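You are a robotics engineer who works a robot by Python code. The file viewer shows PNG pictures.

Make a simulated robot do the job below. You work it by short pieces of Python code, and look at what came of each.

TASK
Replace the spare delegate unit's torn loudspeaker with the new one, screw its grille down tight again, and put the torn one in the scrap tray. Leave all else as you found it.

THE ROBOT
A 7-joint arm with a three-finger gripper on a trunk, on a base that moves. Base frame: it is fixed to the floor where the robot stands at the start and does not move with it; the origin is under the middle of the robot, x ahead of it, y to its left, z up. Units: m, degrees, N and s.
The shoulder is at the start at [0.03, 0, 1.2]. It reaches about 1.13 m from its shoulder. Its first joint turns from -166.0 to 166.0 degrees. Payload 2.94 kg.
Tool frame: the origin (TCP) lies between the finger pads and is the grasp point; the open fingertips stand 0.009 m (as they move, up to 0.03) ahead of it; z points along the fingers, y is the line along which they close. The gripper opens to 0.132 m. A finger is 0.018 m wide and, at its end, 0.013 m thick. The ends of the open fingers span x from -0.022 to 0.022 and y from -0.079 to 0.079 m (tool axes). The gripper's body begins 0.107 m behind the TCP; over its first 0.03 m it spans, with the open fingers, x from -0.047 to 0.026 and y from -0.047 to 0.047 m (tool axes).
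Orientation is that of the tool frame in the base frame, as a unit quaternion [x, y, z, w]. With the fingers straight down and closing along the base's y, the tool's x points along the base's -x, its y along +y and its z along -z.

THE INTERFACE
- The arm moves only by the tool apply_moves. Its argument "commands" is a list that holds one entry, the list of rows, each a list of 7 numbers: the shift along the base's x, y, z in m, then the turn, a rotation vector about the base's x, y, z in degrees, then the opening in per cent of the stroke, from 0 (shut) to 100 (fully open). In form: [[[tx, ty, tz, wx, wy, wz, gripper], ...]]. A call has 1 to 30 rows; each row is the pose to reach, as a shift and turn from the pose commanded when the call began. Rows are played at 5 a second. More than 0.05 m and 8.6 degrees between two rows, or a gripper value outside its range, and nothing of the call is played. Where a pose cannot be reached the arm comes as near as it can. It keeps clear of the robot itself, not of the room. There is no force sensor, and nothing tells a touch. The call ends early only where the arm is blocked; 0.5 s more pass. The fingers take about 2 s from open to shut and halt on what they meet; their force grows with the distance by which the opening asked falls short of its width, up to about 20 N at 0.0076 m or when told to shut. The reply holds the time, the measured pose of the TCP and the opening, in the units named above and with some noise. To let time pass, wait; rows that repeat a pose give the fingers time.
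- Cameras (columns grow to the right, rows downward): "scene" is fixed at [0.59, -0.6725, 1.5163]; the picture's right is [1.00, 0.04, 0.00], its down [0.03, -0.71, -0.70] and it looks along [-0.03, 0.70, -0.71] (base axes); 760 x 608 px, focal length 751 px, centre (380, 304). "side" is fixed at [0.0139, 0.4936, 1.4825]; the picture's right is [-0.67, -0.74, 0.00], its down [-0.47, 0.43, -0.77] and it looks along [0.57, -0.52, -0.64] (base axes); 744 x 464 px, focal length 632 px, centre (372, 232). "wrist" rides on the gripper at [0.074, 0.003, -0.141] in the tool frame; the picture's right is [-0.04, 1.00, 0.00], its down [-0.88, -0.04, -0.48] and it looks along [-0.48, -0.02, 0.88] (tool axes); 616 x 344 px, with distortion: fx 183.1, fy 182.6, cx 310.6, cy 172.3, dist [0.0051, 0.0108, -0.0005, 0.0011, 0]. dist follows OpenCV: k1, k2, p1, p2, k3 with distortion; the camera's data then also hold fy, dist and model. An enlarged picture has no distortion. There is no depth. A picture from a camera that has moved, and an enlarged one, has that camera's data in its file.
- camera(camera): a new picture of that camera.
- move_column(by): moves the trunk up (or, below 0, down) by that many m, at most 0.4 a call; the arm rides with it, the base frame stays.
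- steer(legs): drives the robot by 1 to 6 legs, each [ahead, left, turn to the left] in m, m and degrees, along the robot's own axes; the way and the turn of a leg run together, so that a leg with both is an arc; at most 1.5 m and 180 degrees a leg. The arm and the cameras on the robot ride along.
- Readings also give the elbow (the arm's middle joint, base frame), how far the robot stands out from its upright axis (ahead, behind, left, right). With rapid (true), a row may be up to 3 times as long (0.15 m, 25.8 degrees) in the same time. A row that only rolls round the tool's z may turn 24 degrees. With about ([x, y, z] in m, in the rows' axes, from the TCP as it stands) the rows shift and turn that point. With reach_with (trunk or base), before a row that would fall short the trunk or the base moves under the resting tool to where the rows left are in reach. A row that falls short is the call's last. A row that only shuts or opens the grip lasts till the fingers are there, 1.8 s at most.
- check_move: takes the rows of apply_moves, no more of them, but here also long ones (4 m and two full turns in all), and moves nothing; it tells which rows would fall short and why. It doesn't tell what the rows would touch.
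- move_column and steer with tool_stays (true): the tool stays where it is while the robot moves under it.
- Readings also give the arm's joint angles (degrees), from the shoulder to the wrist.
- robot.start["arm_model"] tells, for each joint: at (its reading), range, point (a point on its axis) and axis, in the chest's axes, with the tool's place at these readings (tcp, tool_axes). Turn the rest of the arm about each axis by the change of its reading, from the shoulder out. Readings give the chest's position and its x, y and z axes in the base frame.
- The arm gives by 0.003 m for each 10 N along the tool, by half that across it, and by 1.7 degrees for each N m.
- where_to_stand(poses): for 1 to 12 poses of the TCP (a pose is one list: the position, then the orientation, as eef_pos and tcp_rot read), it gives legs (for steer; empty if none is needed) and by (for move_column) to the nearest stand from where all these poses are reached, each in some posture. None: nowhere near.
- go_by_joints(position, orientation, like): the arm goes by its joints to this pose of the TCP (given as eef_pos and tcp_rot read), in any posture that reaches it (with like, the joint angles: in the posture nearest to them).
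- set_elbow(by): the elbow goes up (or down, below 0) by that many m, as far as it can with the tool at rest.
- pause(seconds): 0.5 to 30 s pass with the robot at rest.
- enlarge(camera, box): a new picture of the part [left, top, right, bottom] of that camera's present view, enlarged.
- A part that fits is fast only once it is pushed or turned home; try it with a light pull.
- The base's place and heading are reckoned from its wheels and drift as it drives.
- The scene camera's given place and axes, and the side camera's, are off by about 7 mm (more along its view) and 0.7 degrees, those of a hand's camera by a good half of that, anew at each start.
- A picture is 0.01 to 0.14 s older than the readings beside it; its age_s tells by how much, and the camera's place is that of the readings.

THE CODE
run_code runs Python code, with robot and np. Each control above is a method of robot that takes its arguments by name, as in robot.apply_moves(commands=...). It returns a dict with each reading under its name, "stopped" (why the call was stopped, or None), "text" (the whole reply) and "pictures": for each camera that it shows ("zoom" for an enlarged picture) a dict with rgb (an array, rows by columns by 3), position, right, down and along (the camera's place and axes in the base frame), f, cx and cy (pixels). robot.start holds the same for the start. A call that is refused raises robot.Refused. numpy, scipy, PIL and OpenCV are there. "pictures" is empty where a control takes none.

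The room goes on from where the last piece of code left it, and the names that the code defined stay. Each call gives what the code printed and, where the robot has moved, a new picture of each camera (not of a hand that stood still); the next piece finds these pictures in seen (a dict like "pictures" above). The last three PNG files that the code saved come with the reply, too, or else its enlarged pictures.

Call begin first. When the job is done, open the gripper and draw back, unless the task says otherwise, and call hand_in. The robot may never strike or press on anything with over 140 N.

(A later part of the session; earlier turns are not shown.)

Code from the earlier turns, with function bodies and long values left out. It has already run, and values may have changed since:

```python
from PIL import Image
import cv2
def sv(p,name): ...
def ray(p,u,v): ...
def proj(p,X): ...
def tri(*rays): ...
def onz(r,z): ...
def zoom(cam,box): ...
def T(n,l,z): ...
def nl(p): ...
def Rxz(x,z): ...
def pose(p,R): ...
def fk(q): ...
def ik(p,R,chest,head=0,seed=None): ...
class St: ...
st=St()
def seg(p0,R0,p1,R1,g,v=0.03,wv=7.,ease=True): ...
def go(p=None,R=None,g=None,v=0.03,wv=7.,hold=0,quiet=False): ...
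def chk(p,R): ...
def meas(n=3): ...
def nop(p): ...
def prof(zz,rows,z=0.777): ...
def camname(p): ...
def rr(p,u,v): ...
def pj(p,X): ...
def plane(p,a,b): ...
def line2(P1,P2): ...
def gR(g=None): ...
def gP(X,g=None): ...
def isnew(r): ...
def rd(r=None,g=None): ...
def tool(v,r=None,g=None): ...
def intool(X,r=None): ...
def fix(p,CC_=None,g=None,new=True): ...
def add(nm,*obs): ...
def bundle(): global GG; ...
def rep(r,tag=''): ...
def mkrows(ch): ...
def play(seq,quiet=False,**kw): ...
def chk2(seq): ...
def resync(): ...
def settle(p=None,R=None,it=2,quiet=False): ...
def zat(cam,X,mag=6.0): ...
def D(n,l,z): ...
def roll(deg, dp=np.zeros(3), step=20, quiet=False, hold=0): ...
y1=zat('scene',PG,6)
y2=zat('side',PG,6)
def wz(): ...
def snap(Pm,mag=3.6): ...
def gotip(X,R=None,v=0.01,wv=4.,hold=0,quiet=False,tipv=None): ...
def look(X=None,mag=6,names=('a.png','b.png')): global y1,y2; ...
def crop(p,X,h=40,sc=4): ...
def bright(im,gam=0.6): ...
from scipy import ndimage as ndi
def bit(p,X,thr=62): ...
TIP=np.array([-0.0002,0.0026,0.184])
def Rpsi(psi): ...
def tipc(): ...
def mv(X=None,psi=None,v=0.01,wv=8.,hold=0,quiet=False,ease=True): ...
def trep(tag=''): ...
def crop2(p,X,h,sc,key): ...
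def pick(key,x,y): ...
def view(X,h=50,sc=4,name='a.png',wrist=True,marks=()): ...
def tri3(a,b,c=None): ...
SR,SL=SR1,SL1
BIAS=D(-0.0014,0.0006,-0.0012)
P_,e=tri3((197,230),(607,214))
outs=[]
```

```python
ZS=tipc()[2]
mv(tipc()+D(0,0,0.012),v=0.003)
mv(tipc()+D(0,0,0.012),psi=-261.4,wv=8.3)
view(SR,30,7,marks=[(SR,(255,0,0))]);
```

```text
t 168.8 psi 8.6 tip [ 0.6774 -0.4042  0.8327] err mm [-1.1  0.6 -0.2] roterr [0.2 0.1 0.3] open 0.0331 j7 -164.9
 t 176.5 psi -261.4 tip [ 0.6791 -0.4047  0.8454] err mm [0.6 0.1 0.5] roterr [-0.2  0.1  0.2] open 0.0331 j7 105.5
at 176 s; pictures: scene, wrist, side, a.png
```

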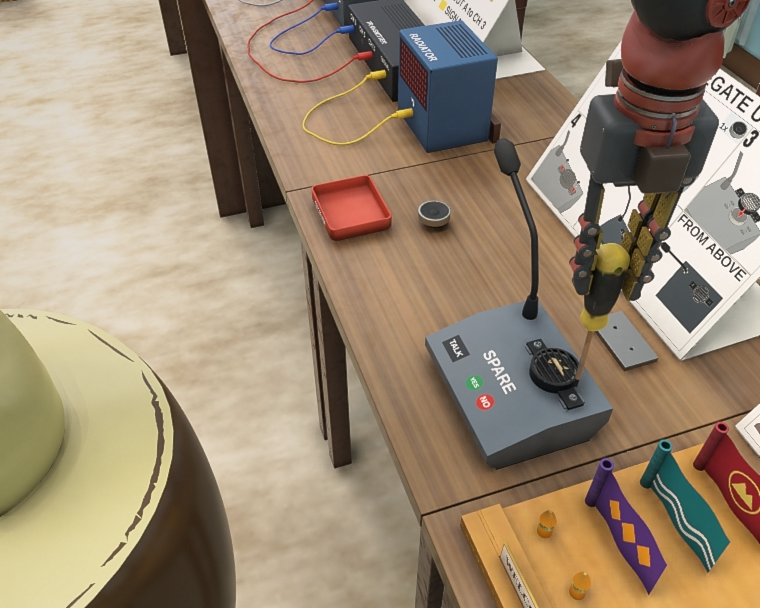

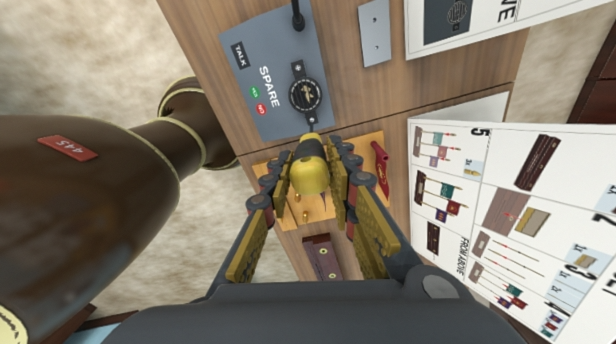

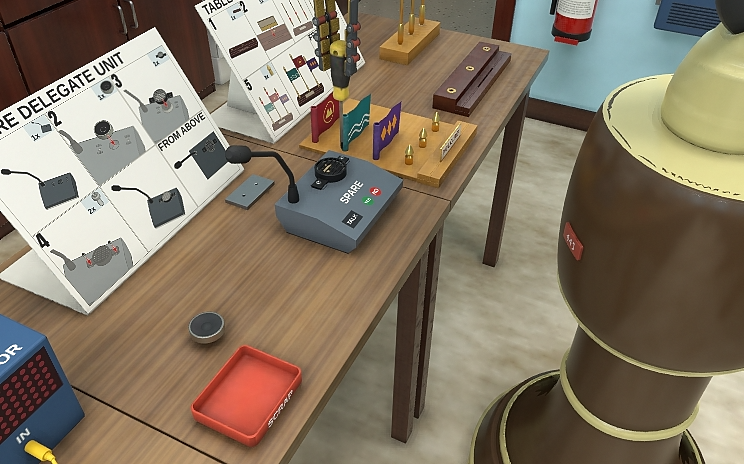

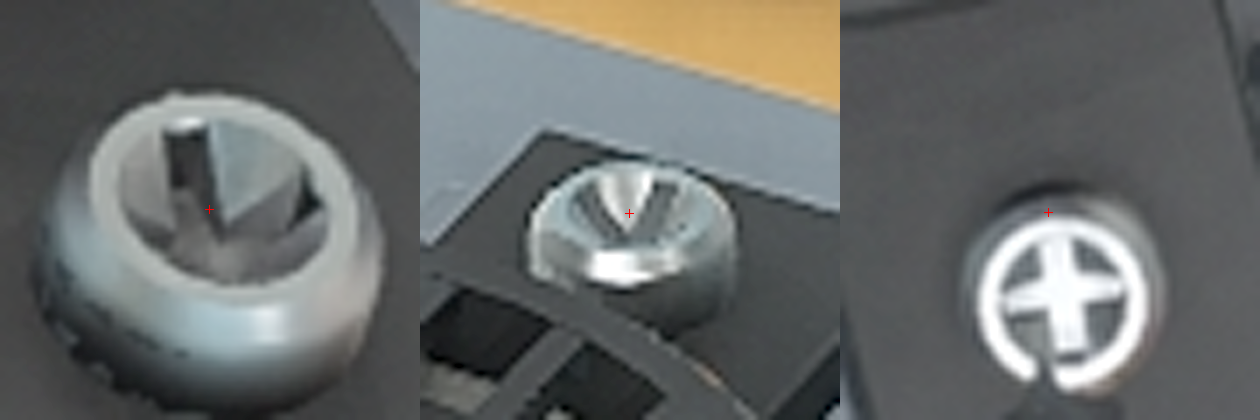

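```python
CRr=np.array([0.6785,-0.4048])
def stroke_out(C,zs,S_,psi0,psi1,rise=0.00055,lift=0.010):
    # zs: commanded tip height when seated
    outs=[]
    mv(T(C[0],C[1],zs+0.009),psi=psi0,v=0.006,wv=8.3,quiet=True)
    mv(T(C[0],C[1],zs),v=0.002,hold=1,quiet=True);trep('seated')
    outs.append(view(S_+D(0,0,0.004),h=45,sc=3,name=None,marks=[(S_,(255,0,0))]))
    mv(T(C[0],C[1],zs+rise),psi=psi1,wv=7.5,quiet=True);trep('turned')
    outs.append(view(S_+D(0,0,0.004),h=45,sc=3,name=None,marks=[(S_,(255,0,0))]))
    mv(T(C[0],C[1],zs+rise+lift),v=0.002,quiet=True)
    outs.append(view(S_+D(0,0,0.004),h=45,sc=3,name=None,marks=[(S_,(255,0,0))]))
    return zs+rise,np.vstack(outs)
ZS,o=stroke_out(CRr,ZS,SR,-266,8.6)
Image.fromarray(o).save('a.png')
```

```text
seated t 179.4 psi -266 tip [ 0.6793 -0.4024  0.8231] err mm [0.8 2.4 2.2] roterr [ 0.1 -0.  -0.1] open 0.0331 j7 110.0
turned t 188.0 psi 8.6 tip [ 0.6758 -0.4054  0.8227] err mm [-2.7 -0.6  1.3] roterr [-0.   0.4  0.1] open 0.0331 j7 -164.5
at 190 s; pictures: scene, wrist, side, a.png
```

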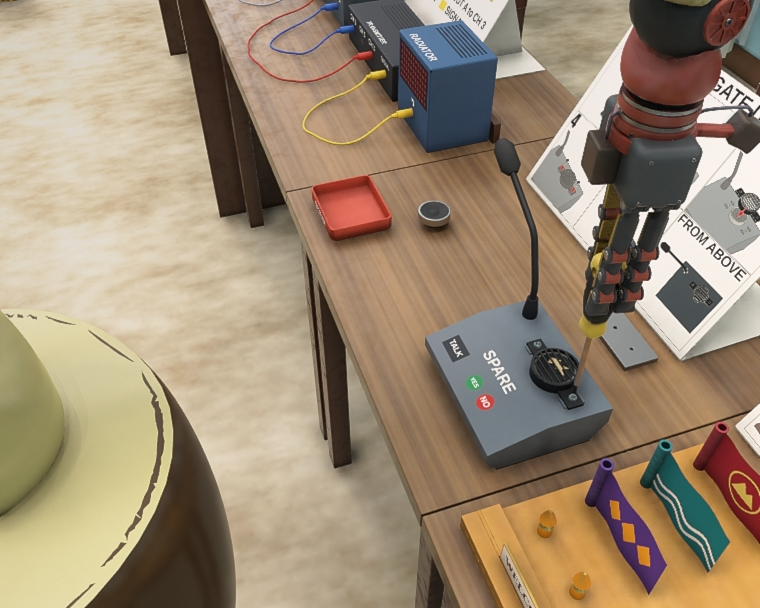

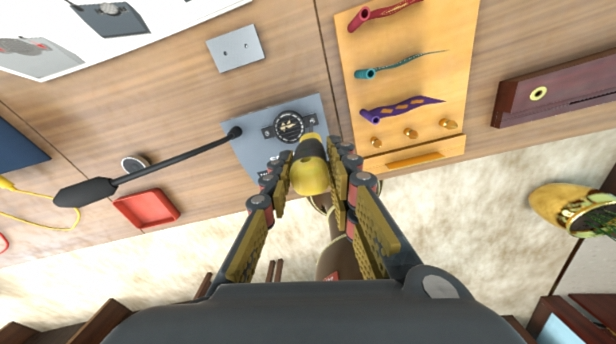

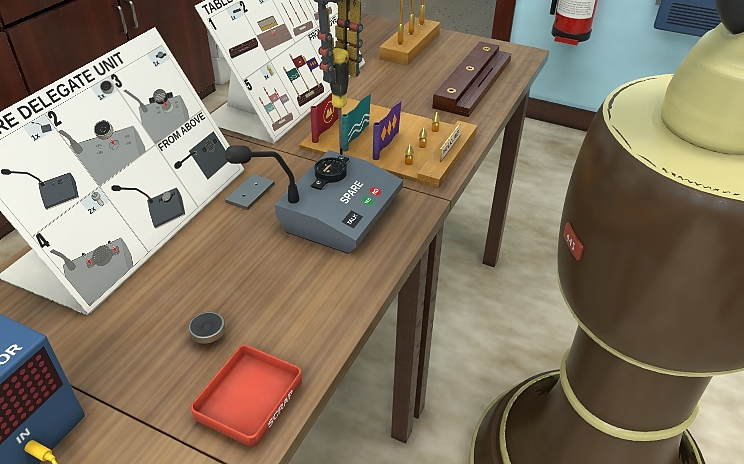

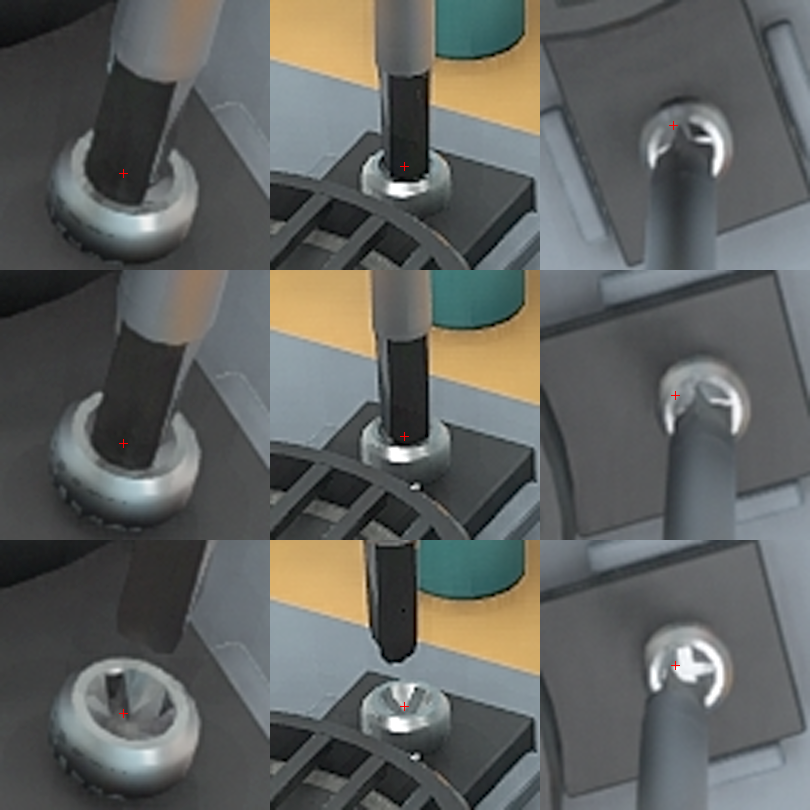

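```python
def gray(p): return p['rgb'].astype(np.float32).mean(2)
def mktemp(X):
    p=zat('scene',X,6);u,v=pj(p,X);u=int(round(u));v=int(round(v))
    return gray(p)[v+6:v+24,u-20:u+20].copy(),np.array([pj(p,X)[0]-(u-20),pj(p,X)[1]-(v+6)])
def headz(X,tp,up=0.02,down=0.004):
    # height of the head above X, along the vertical through X (scene camera)
    tm,off=tp;p=zat('scene',X,6);g=gray(p);res=cv2.matchTemplate(g,tm,cv2.TM_CCOEFF_NORMED)
    zs=np.arange(-down,up,0.00005);uv=np.array([pj(p,X+[0,0,z])-off for z in zs])
    s=np.max([ndi.map_coordinates(res,[uv[:,1],uv[:,0]+du],order=3) for du in (-2,-1,0,1,2)],0)
    i=np.argmax(s);return zs[i],s[i]
TPL=mktemp(SL)
print('L',headz(SL,TPL),'R',headz(SR,TPL))
def unscrew(C,zs,S_,psi0,psi1,n):
    h0,_=headz(S_,TPL);os_=[]
    for k in range(n):
        zs,o=stroke_out(C,zs,S_,psi0,psi1,rise=0.0006);os_.append(o[:,:540])
        h,s=headz(S_,TPL);print('head',round(h*1000,2),round(float(s),2))
        stop=not(0.0003<h-h0<0.0012) or s<0.6
        h0=h
        if stop: break
    Image.fromarray(np.hstack(os_[-2:])).save('a.png')
    return zs
ZS=unscrew(CRr,ZS,SR,-266,8.6,4)
```

```text
L (np.float64(-2.42861286636753e-17), np.float32(0.99975073)) R (np.float64(9.999999999997511e-05), np.float32(0.86537343))
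seated t 199.8 psi -266 tip [ 0.6787 -0.4057  0.8235] err mm [ 0.2 -0.9  2. ] roterr [-0.2  0.1 -0.1] open 0.0331 j7 110.5
turned t 208.2 psi 8.6 tip [ 0.677  -0.4054  0.8244] err mm [-1.5 -0.6  2.4] roterr [-0.2  0.3  0.2] open 0.0331 j7 -164.2
head 0.45 0.85
seated t 219.5 psi -266 tip [ 0.6796 -0.4044  0.8242] err mm [1.1 0.4 2.2] roterr [-0.2 -0.1  0.2] open 0.0331 j7 110.3
turned t 228.0 psi 8.6 tip [ 0.6771 -0.405   0.8244] err mm [-1.4 -0.2  1.8] roterr [-0.2  0.3  0.3] open 0.0331 j7 -164.3
head 1.2 0.85
seated t 239.5 psi -266 tip [ 0.6773 -0.4026  0.8281] err mm [-1.2  2.2  5.4] roterr [ 0.1  0.3 -0. ] open 0.0331 j7 109.7
turned t 248.0 psi 8.6 tip [ 0.6783 -0.4042  0.8284] err mm [-0.2  0.6  5.1] roterr [0.  0.1 0.1] open 0.0331 j7 -164.2
head 1.95 0.83
seated t 259.5 psi -266 tip [ 0.6782 -0.4044  0.8281] err mm [-0.3  0.4  4.8] roterr [-0.1  0.2  0.2] open 0.0331 j7 110.1
turned t 268.2 psi 8.6 tip [ 0.6789 -0.4041  0.8288] err mm [0.4 0.7 5. ] roterr [-0.2  0.2  0.1] open 0.0331 j7 -164.2
head 1.55 0.77
at 270 s; pictures: scene, wrist, side, a.png
```

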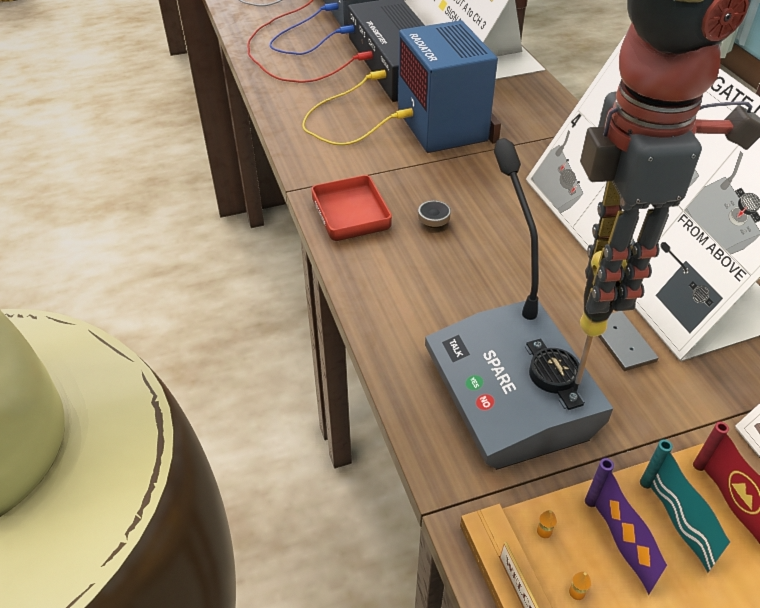

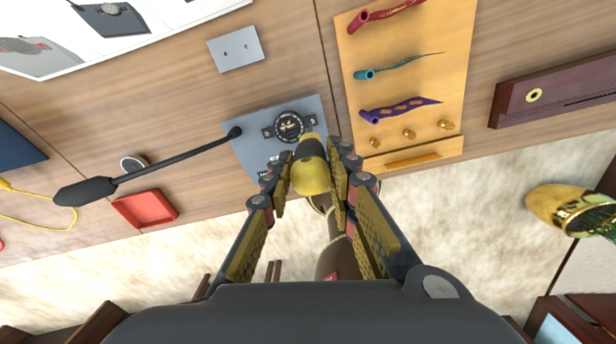

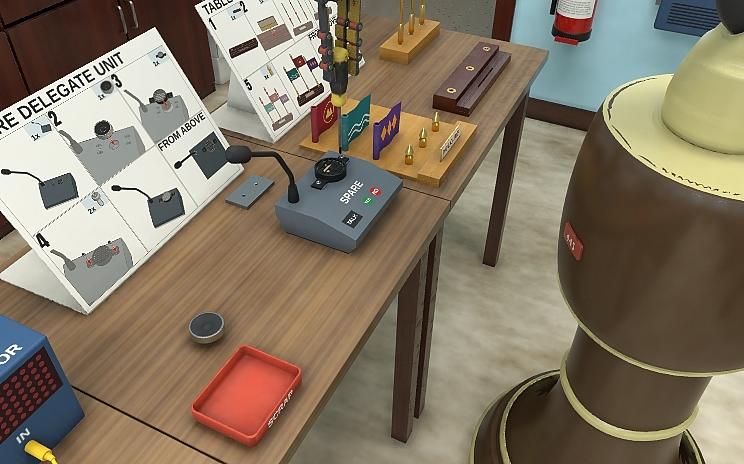

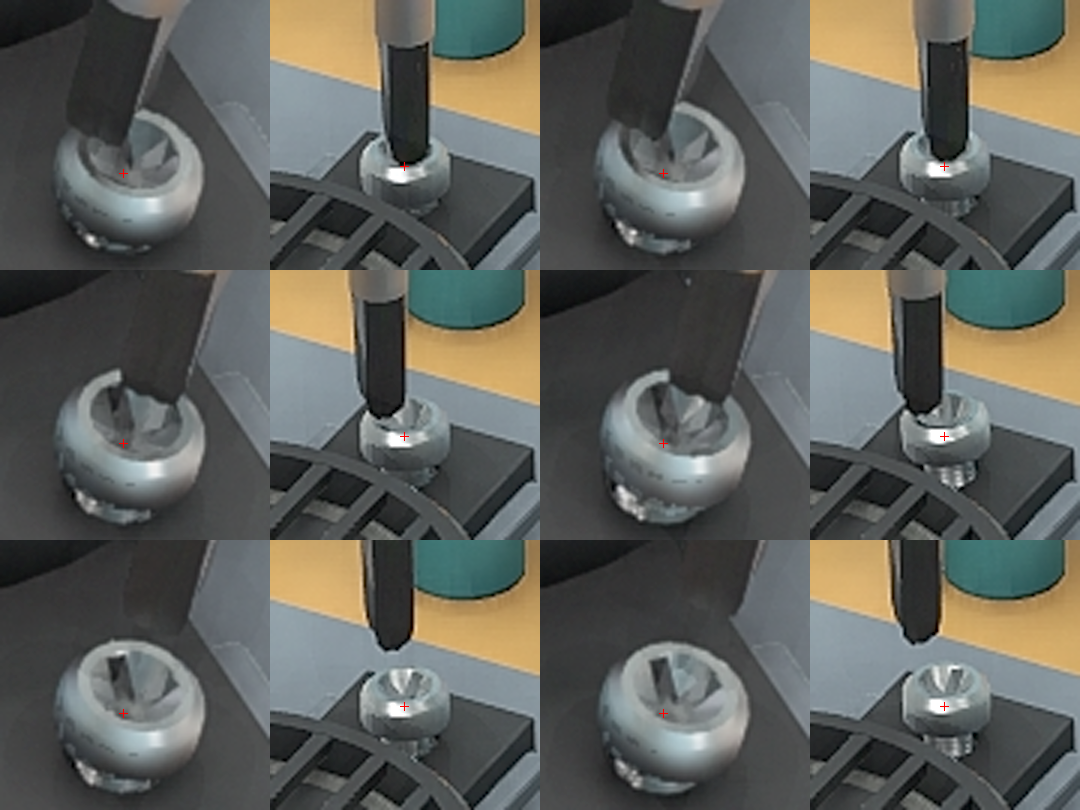

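```python
mv(tipc()+D(0,0,0.02),v=0.005)
def wtip(): return zoom('wrist',[260,95,363,152])
w1=wtip()
print(pj(w1,tool(TIP)))
view(tool(TIP)+D(0,0,0.006),marks=[(tool(TIP),(0,255,0))]);
sv(wz(),'c.png')
```

```text
t 271.6 psi 8.6 tip [ 0.6794 -0.4048  0.8541] err mm [ 0.9 -0.   0.3] roterr [-0.1  0.1  0.2] open 0.0331 j7 -164.4
[306.2214 152.5592]
at 272 s; pictures: scene, wrist, side, a.png, c.png
```

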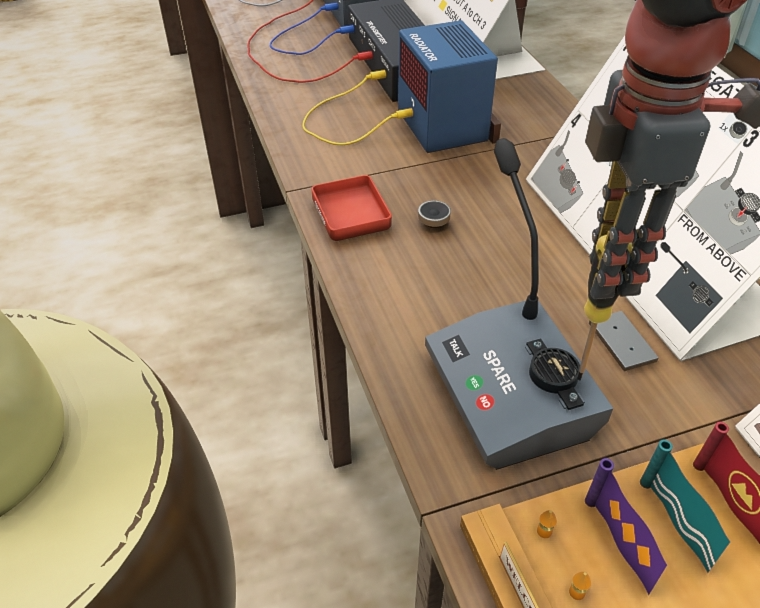

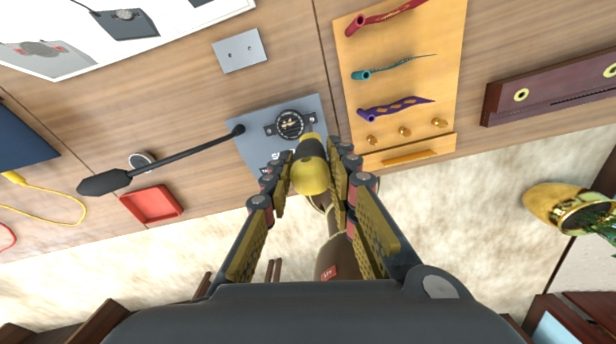

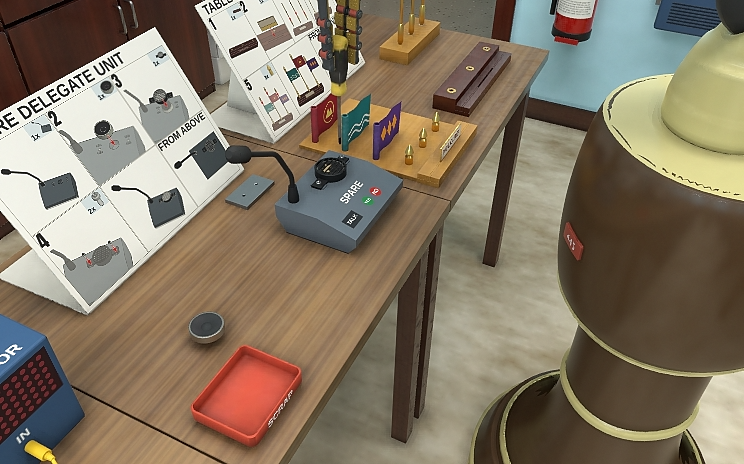

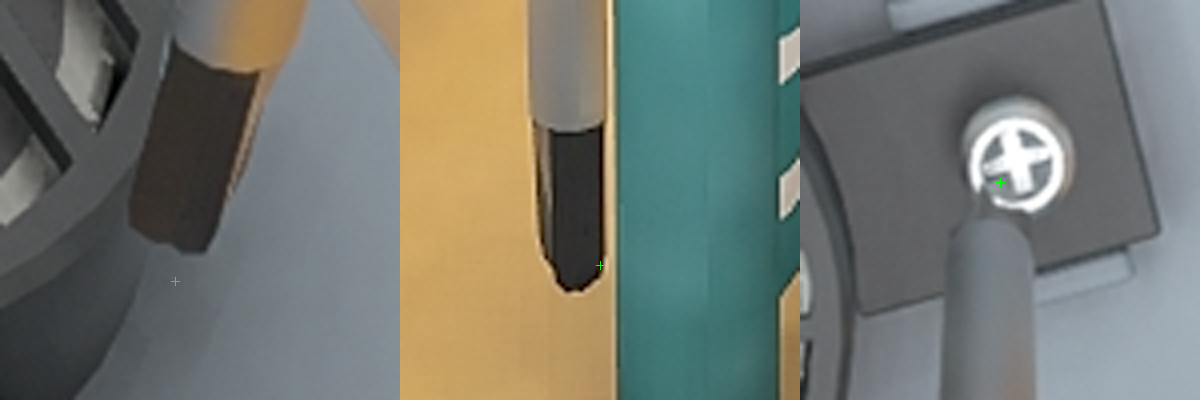

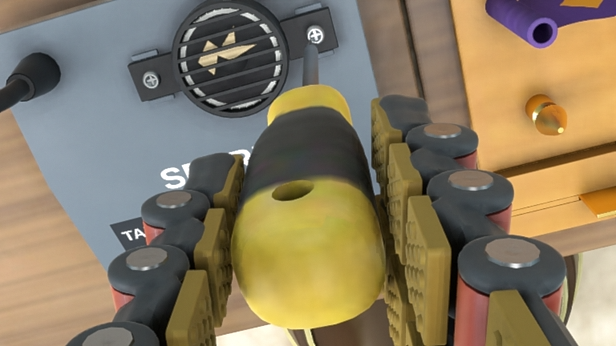

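```python
def bit2(p,X):
    u,v=pj(p,X+[0,0,0.007]);g=cv2.GaussianBlur(p['rgb'].astype(np.float32),(0,0),0.6).max(2)
    lab,n=ndi.label(g<72);best=None
    for i in range(1,n+1):
        ys,xs=np.nonzero(lab==i)
        if len(ys)<150 or len(ys)>2500: continue
        dd=np.hypot(xs.mean()-u,ys.mean()-v)
        if best is None or dd<best[0]: best=(dd,xs,ys)
    _,xs,ys=best
    return (xs.mean()+0.5,ys.mean()+0.5),len(xs)
def caltip(psis):
    Aa=[];bb=[];ims=[]
    for ps in psis:
        mv(psi=ps,wv=8.3,quiet=True);st.r=robot.pause(seconds=0.5)
        look(names=None);a,na=bit2(y1,tool(TIP));b,nb=bit2(y2,tool(TIP))
        Q_,e=tri(rr(y1,*a),rr(y2,*b));p,R=rd()
        print(ps,na,nb,intool(Q_),e,'vs cmd',(nl(Q_-tipc())*1000).round(1))
        Aa.append(np.c_[R.as_matrix()[:,:2],np.eye(3)]);bb.append(Q_-p-R.apply([0,0,0.1767]))
        ims.append(np.vstack([crop(y1,Q_,40,2),crop(y2,Q_,40,2)]))
    x,*_=np.linalg.lstsq(np.vstack(Aa),np.hstack(bb),rcond=None)
    print('tool xy',x[:2],'bias',nl(x[2:]),'res',((np.vstack(Aa)@x-np.hstack(bb))*1000).round(1))
    Image.fromarray(np.hstack(ims)).save('a.png');return x
mv(T(*CRr,0.875),v=0.008)
x=caltip([4,-86,-176,-266])
```

```text
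t 272.9 psi 8.6 tip [ 0.6778 -0.4052  0.8743] err mm [-0.7 -0.4 -0.7] roterr [-0.1  0.1  0.2] open 0.0331 j7 -164.4
4 282 561 [ 0.014  -0.0133  0.1563] [0.0262 0.0262] vs cmd [17.1 11.1 26.8]
-86 155 568 [-0.0221  0.0067  0.1514] [0.0175 0.0175] vs cmd [ 0.4 23.9 32.6]
-176 272 600 [-0.0115  0.0146  0.156 ] [0.0278 0.0278] vs cmd [14.1  9.3 28.3]
-266 272 563 [0.0142 0.0151 0.1569] [0.0274 0.0274] vs cmd [15.9 10.7 26.6]
tool xy [-0.0013  0.0057] bias [0.0128 0.0129 0.0215] res [-6.7 -3.5  1.1  9.7 -4.  -3.7 -2.2  7.   0.8 -0.8  0.4  1.8]
at 284 s; pictures: scene, wrist, side, a.png
```

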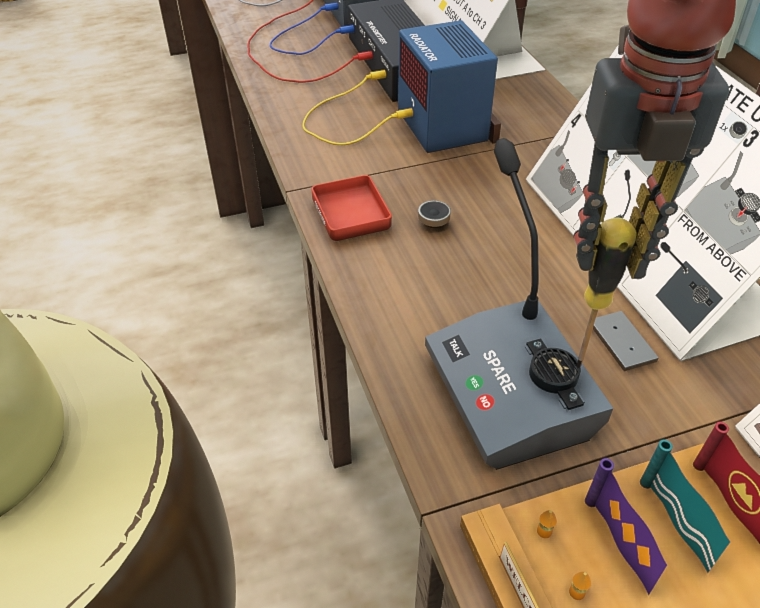

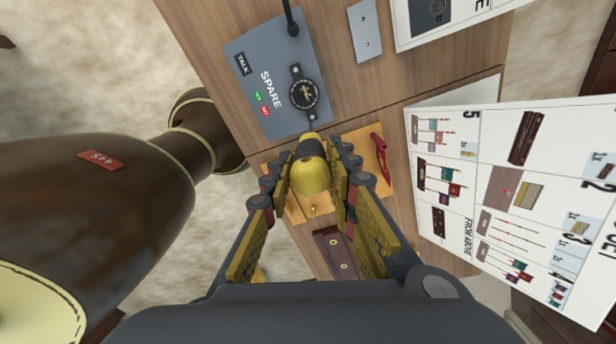

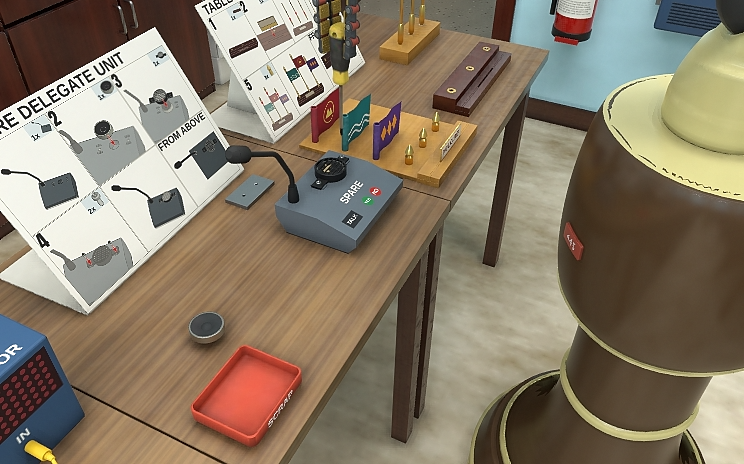

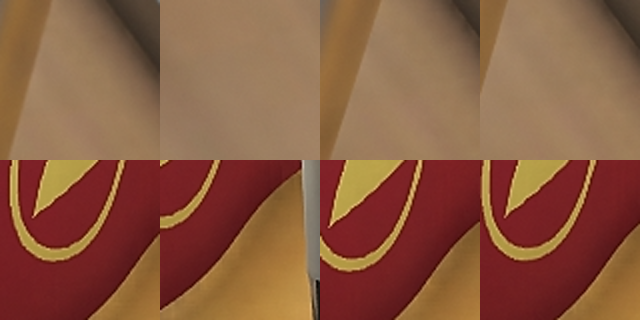

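```python
mv(T(0.63,-0.415,0.85),v=0.01)
x=caltip([-266,-176,-86,4])
```

```text
t 286.3 psi -266 tip [ 0.6293 -0.4149  0.8503] err mm [-0.7  0.1  0.3] roterr [-0.1 -0.1  0.2] open 0.0331 j7 109.4
-266 1057 585 [ 0.0021 -0.0002  0.1774] [0.0001 0.0001] vs cmd [-2.7  3.1  7.1]
-176 1056 581 [0.002  0.0017 0.1775] [0.0001 0.0001] vs cmd [-4.9  0.9  6.9]
-86 1112 569 [-0.0001  0.0022  0.178 ] [0.0001 0.0001] vs cmd [-0.5 -0.5  6. ]
4 1095 569 [ 0.     -0.0002  0.177 ] [0. 0.] vs cmd [-0.2  3.8  6.6]
tool xy [0.001  0.0009] bias [-0.0007  0.0013 -0.0008] res [-0.  -0.1 -0.  -0.1  0.2  0.   0.3 -0.1  0.5 -0.1 -0.1 -0.5]
at 298 s; pictures: scene, wrist, side, a.png
```

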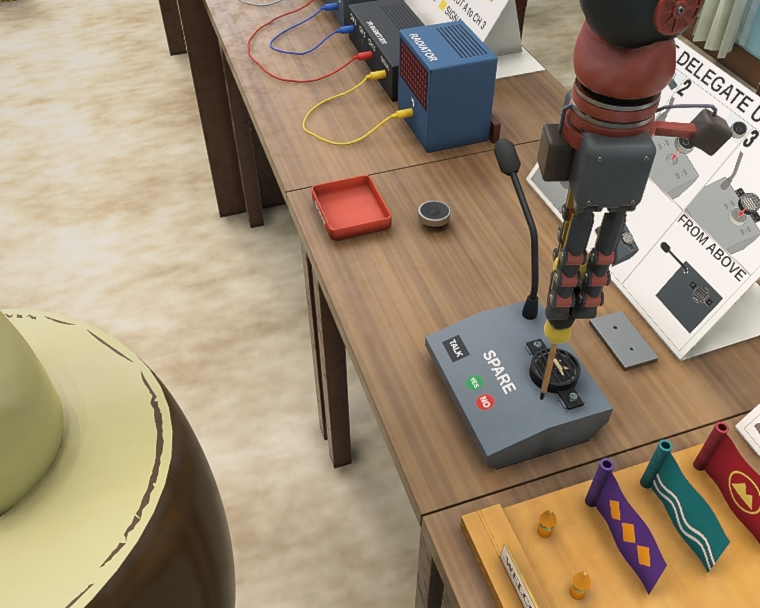

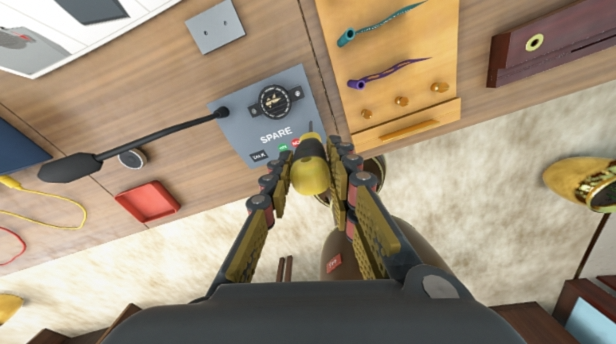

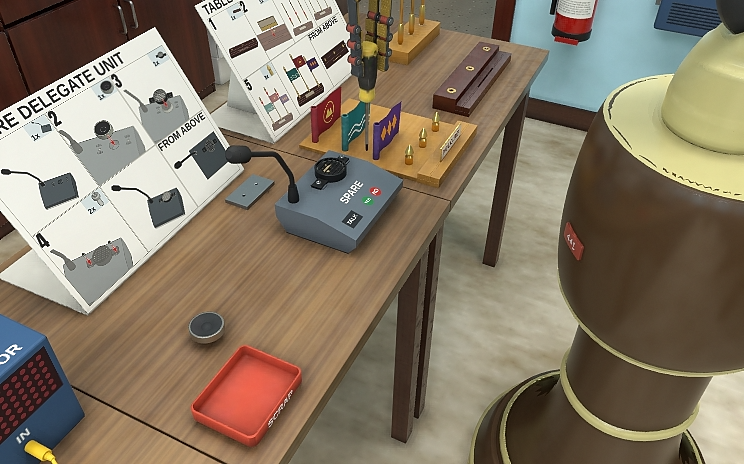

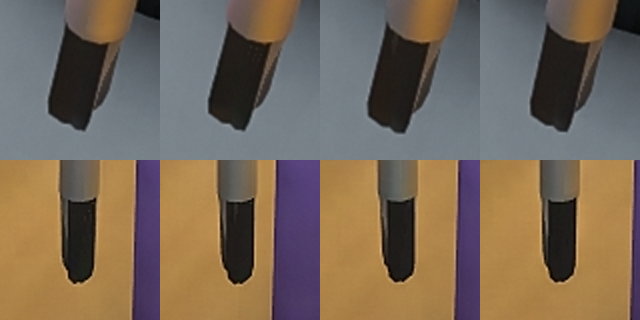

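```python
p_=tipc();TIP=np.array([0.001,0.0009,0.184])
def mktemp(X):
    p=zat('side',X,6);u,v=pj(p,X);ui=int(round(u));vi=int(round(v))
    return gray(p)[vi+2:vi+14,ui-15:ui+15].copy(),np.array([u-(ui-15),v-(vi+2)])
def headz(X,tp,up=0.02,down=0.002):
    tm,off=tp;p=zat('side',X,6);g=gray(p);res=cv2.matchTemplate(g,tm,cv2.TM_CCOEFF_NORMED)
    zs=np.arange(-down,up,0.00005);uv=np.array([pj(p,X+[0,0,z])-off for z in zs])
    s=np.max([ndi.map_coordinates(res,[uv[:,1],uv[:,0]+du],order=3) for du in (-2,-1,0,1,2)],0)
    i=np.argmax(s);return round(float(zs[i]),5),round(float(s[i]),2)
TPL=mktemp(SL);print(headz(SL,TPL),headz(SR,TPL))
def aim(X,tol=0.0006,it=4):
    # bring the measured tip over X (x,y), by the readings
    for i in range(it):
        st.r=robot.pause(seconds=0.5);e=X-tool(TIP);e[2]=0
        if np.linalg.norm(e)<tol: break
        mv(tipc()+e*0.8,quiet=True)
    return np.linalg.norm(e)
def seat(C,zh,psi0,press=0.002,tries=3):
    # zh: real height of the head's top; seated tip reads about 3 mm under it
    for k in range(tries):
        mv(T(C[0],C[1],zh+0.007),psi=psi0,v=0.006,wv=8.3,quiet=True)
        mv(T(C[0],C[1],zh+0.0022),v=0.003,quiet=True)
        aim(T(C[0],C[1],0))
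        X=tipc();X[2]=zh-0.003-press
        mv(X,v=0.002,hold=1,quiet=True,ease=False)
        dz=tool(TIP)[2]-zh;print('  seat depth',round(dz*1000,1),'lat',(nl(tool(TIP))[:2]-C).round(4))
        if dz<-0.0014: return True
        mv(tipc()+D(0,0,0.01),v=0.003,quiet=True)
    return False
def unscrew(C,S_,psi0,psi1,n,h=None):
    os_=[]
    if h is None: h,s=headz(S_,TPL)
    for k in range(n):
        zh=S_[2]+h;outs=[];V=lambda: outs.append(view(S_+D(0,0,h+0.003),h=45,sc=3,name=None,wrist=False,marks=[(S_,(255,0,0))]))
        if not seat(C,zh,psi0): print('not seated');V();os_.append(np.vstack(outs*2));break
        mv(T(C[0],C[1],tipc()[2]+0.0006),psi=psi1,wv=7.5,quiet=True);trep('turned');V()
        mv(T(C[0],C[1],zh+0.006),v=0.002,quiet=True);V();os_.append(np.vstack(outs))
        h2,s=headz(S_,TPL);print('head',h2,s)
        stop=not(0.0003<h2-h<0.0010) or s<0.6
        h=h2
        if stop: break
    Image.fromarray(np.hstack(os_[-2:])).save('a.png')
mv(T(*CRr,0.85),v=0.01,quiet=True)
unscrew(CRr,SR,-266,8.6,1)
```

```text
(-0.0, 1.0) (0.0039, 0.82)
  seat depth -3.3 lat [ 0.0009 -0.0014]
turned t 318.9 psi 8.6 tip [ 0.6783 -0.4042  0.8255] err mm [-0.2  0.6  0.9] roterr [-0.2  0.1  0.1] open 0.0331 j7 -164.3
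head 0.00355 0.86
at 321 s; pictures: scene, wrist, side, a.png
```

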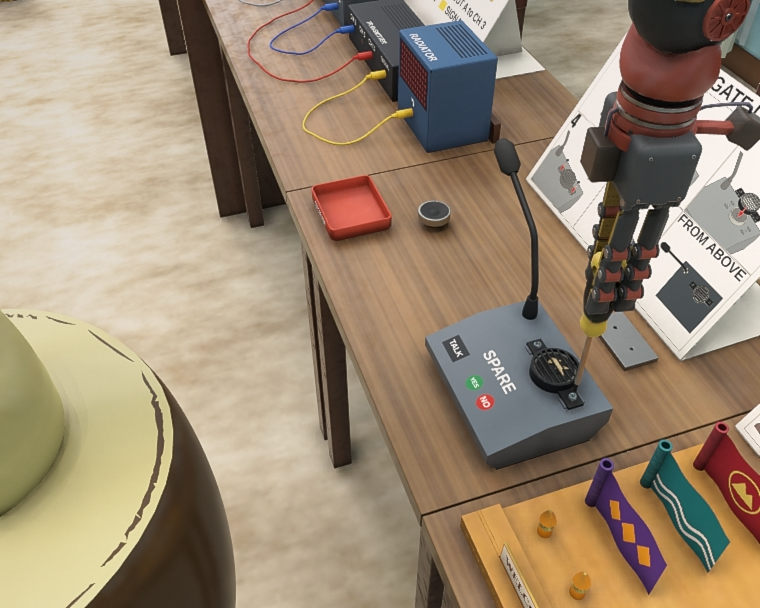

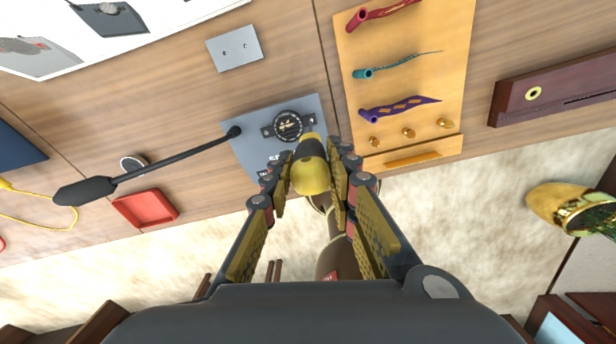

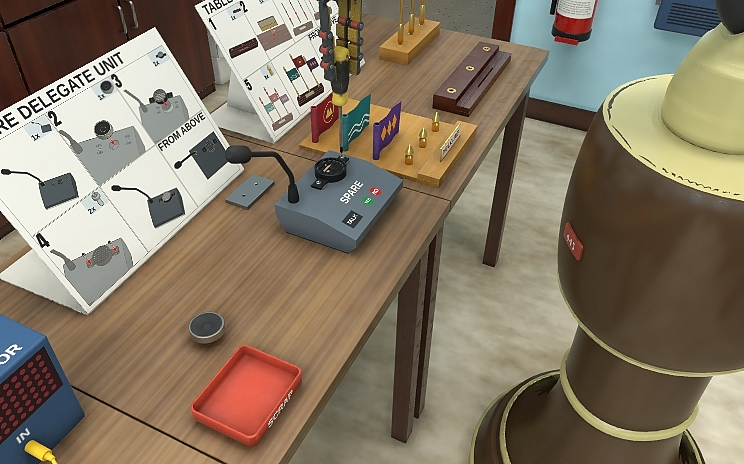

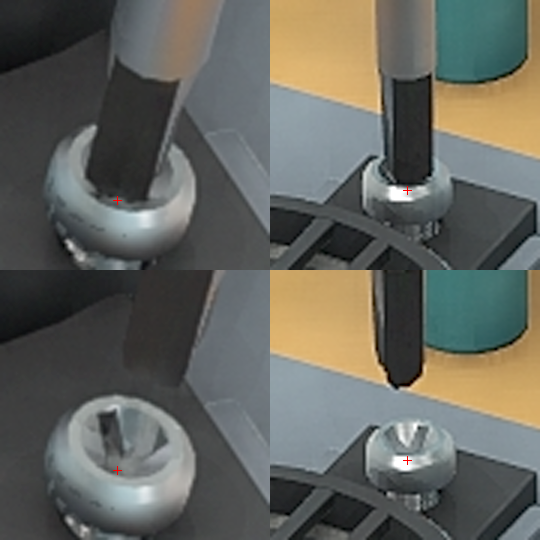

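```python
o1=view(SR+D(0,0,0.003),32,6,name=None,wrist=False,marks=[(SR+D(0,0,0.003),(255,0,0))])
unscrew(CRr,SR,-266,8.6,1)
o2=view(SR+D(0,0,0.003),32,6,name=None,wrist=False,marks=[(SR+D(0,0,0.003),(255,0,0))])
Image.fromarray(np.vstack([o1,o2])).save('b.png')
```

```text
seat depth -3.3 lat [ 0.0007 -0.0006]
turned t 342.9 psi 8.6 tip [ 0.6781 -0.4042  0.8254] err mm [-0.4  0.6  1.1] roterr [-0.1  0.2  0.2] open 0.0331 j7 -164.5
head 0.0035 0.83
at 345 s; pictures: scene, wrist, side, a.png, b.png
```

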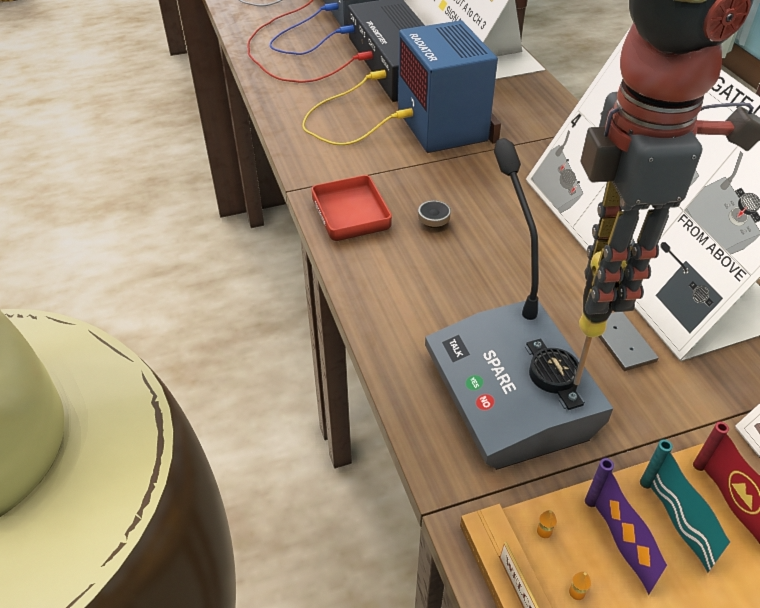

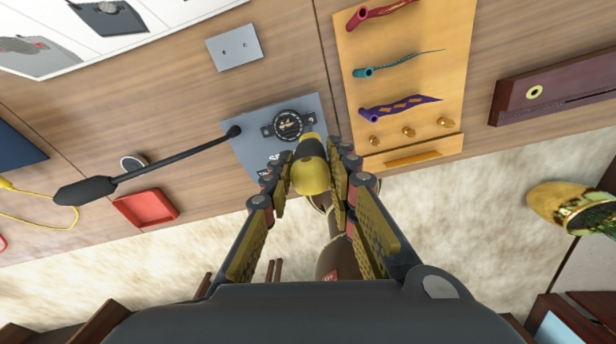

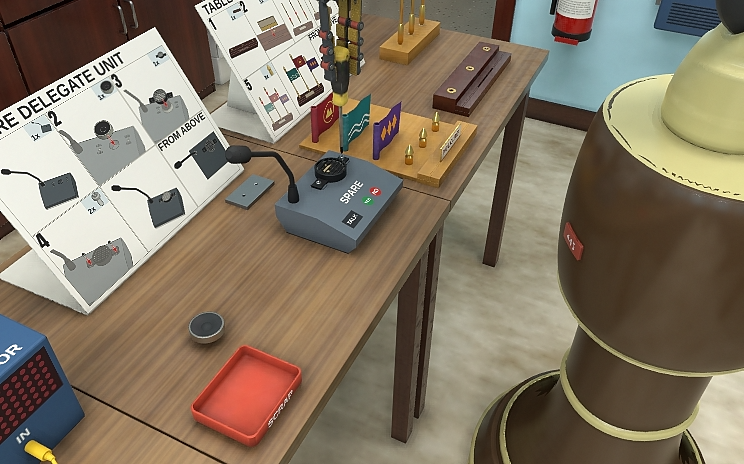

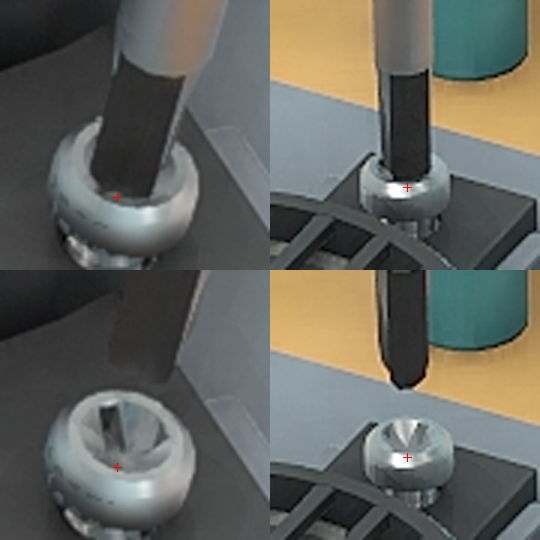

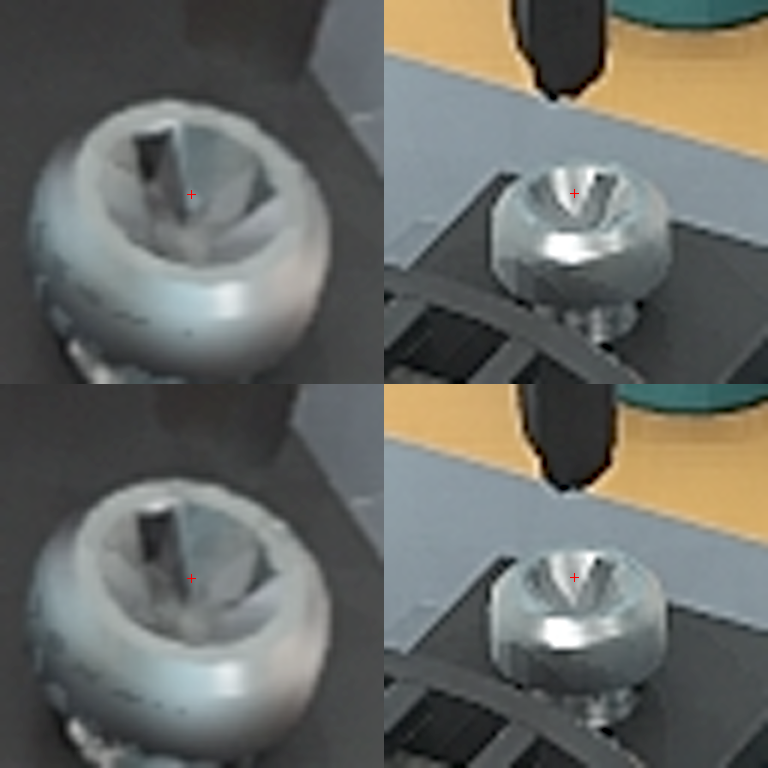

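```python
CLl=np.array([0.6776,-0.3191])
mv(T(*CRr,0.85),v=0.005,quiet=True)
mv(T(*CLl,0.85),psi=-261.4,v=0.01,wv=8.3)
mv(T(*CLl,SL[2]+0.003),v=0.004,quiet=True);aim(T(*CLl,0));trep()
view(SL+D(0,0,0.004),marks=[(SL,(255,0,0))]);
```

```text
t 354.2 psi -261.4 tip [ 0.6764 -0.3178  0.8503] err mm [-1.2  1.3  0.3] roterr [0.1 0.1 0.2] open 0.0331 j7 113.3
 t 360.0 psi -261.4 tip [ 0.677  -0.3187  0.8274] err mm [-1.9  1.  -1.1] roterr [0.2 0.1 0.2] open 0.0331 j7 113.2
at 360 s; pictures: scene, wrist, side, a.png
```

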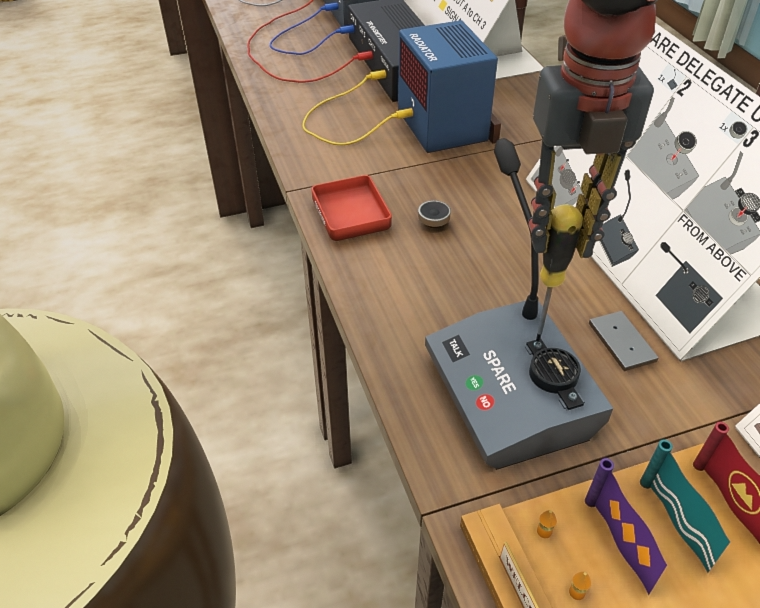

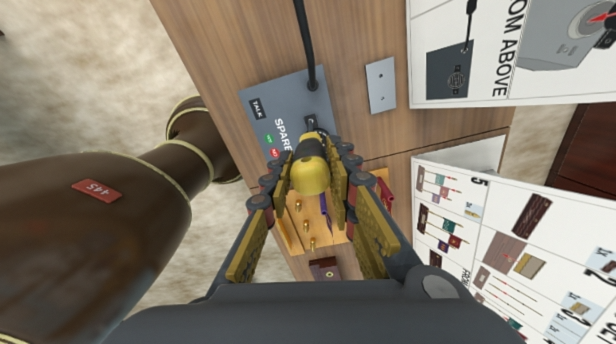

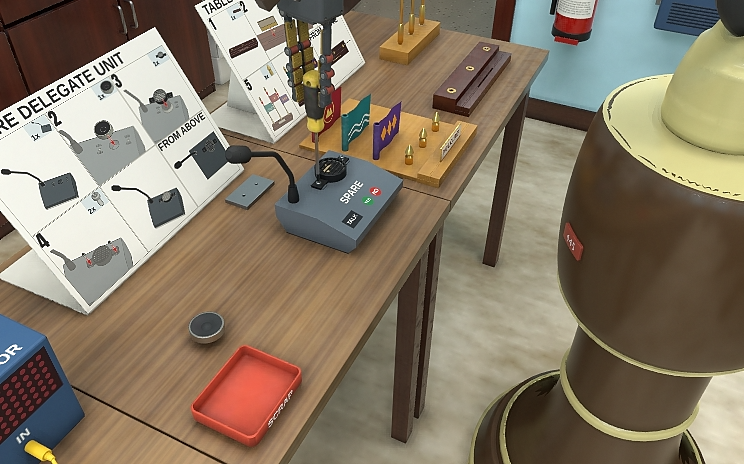

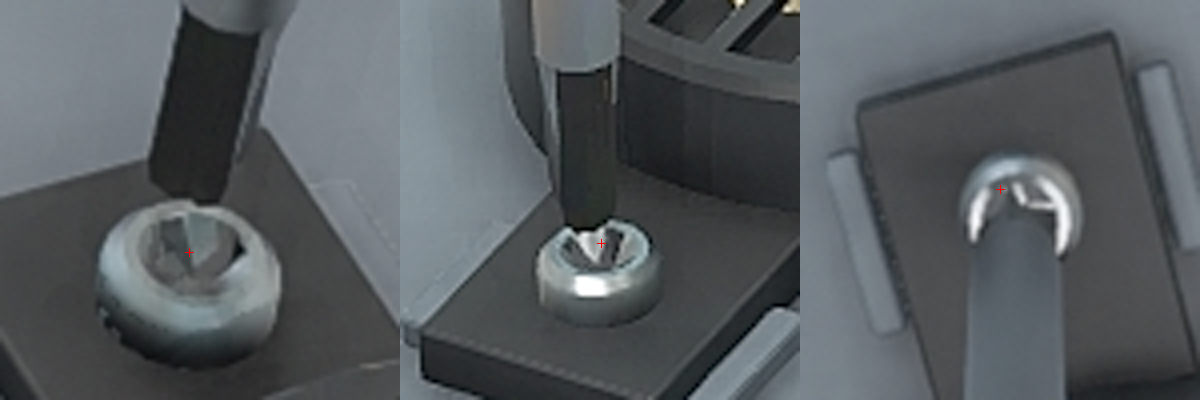

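```python
P_,e=tri3((186,197),(587,228));print(nl(P_),e,'vs reading',nl(P_-tool(TIP))*1000,'vs screw',nl(P_-SL)*1000)
CLl=(nl(SL)-nl(P_-tool(TIP)))[:2];print(CLl)
unscrew(CLl,SL,-261.4,8.6,1)
```

```text
[ 0.6769 -0.3161  0.8279] [0.0001 0.0001] vs reading [-0.1442  2.5722  0.4588] vs screw [0.1817 1.6225 2.4078]
[ 0.6768 -0.3203]
  seat depth -3.7 lat [ 0.0014 -0.0014]
turned t 375.2 psi 8.6 tip [ 0.6774 -0.3183  0.8236] err mm [0.5 2.  2.6] roterr [ 0.3 -0.2  0.2] open 0.0331 j7 -156.8
head 0.0005 0.92
at 377 s; pictures: scene, wrist, side, a.png
```

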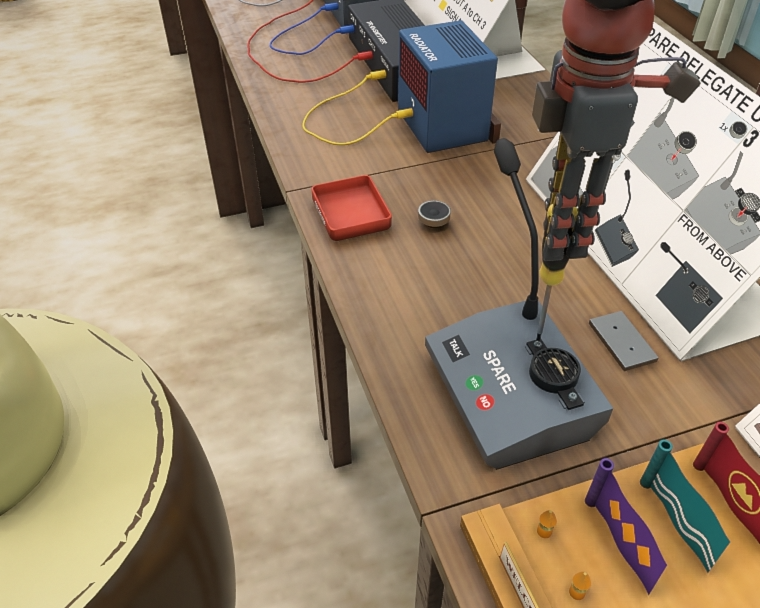

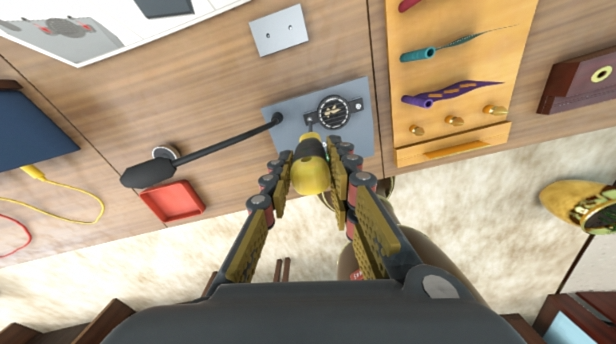

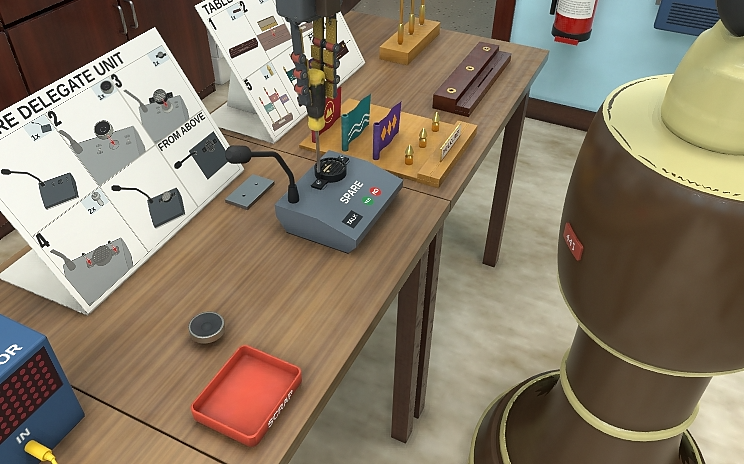

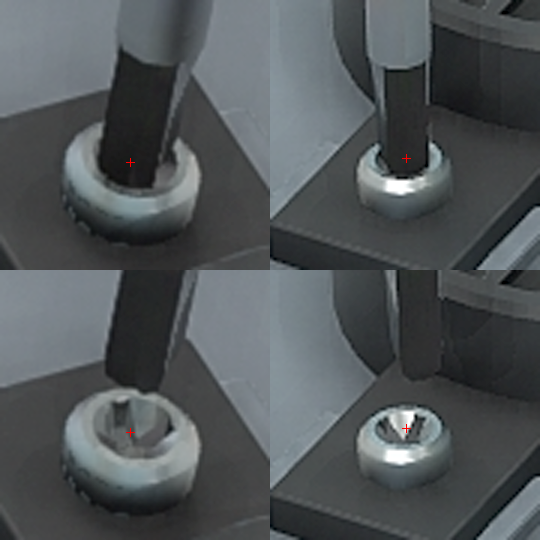

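```python
CLl=np.array([0.6773,-0.3197])
unscrew(CLl,SL,-266,8.6,7)
```

```text
seat depth -3.1 lat [0.0013 0.0002]
turned t 398.6 psi 8.6 tip [ 0.6763 -0.3195  0.8231] err mm [-1.   0.2  1.5] roterr [0.  0.1 0.2] open 0.0331 j7 -156.4
head 0.0011 0.94
  seat depth -2.8 lat [0.0015 0.0002]
turned t 422.1 psi 8.6 tip [ 0.6751 -0.3189  0.8246] err mm [-2.2  0.8  2.4] roterr [0.1 0.1 0.2] open 0.0331 j7 -156.4
head 0.0017 0.92
  seat depth -2.8 lat [-0.0002 -0.0006]
turned t 446.2 psi 8.6 tip [ 0.6772 -0.3199  0.8254] err mm [-0.1 -0.2  2.7] roterr [-0.2  0.1 -0.1] open 0.0328 j7 -155.9
head 0.00225 0.91
  seat depth -0.5 lat [-0.0013  0.0025]
  seat depth -2.7 lat [0.0004 0.0004]
turned t 477.9 psi 8.6 tip [ 0.6768 -0.3191  0.8249] err mm [-0.5  0.6  1.6] roterr [-0.2  0.1  0.1] open 0.0328 j7 -155.8
head 0.00285 0.92
  seat depth -2.9 lat [ 0.0001 -0.0022]
turned t 501.9 psi 8.6 tip [ 0.6768 -0.3179  0.8259] err mm [-0.5  1.8  2. ] roterr [-0.1  0.2  0.2] open 0.0328 j7 -156.3
head 0.0029 0.93
at 504 s; pictures: scene, wrist, side, a.png
```

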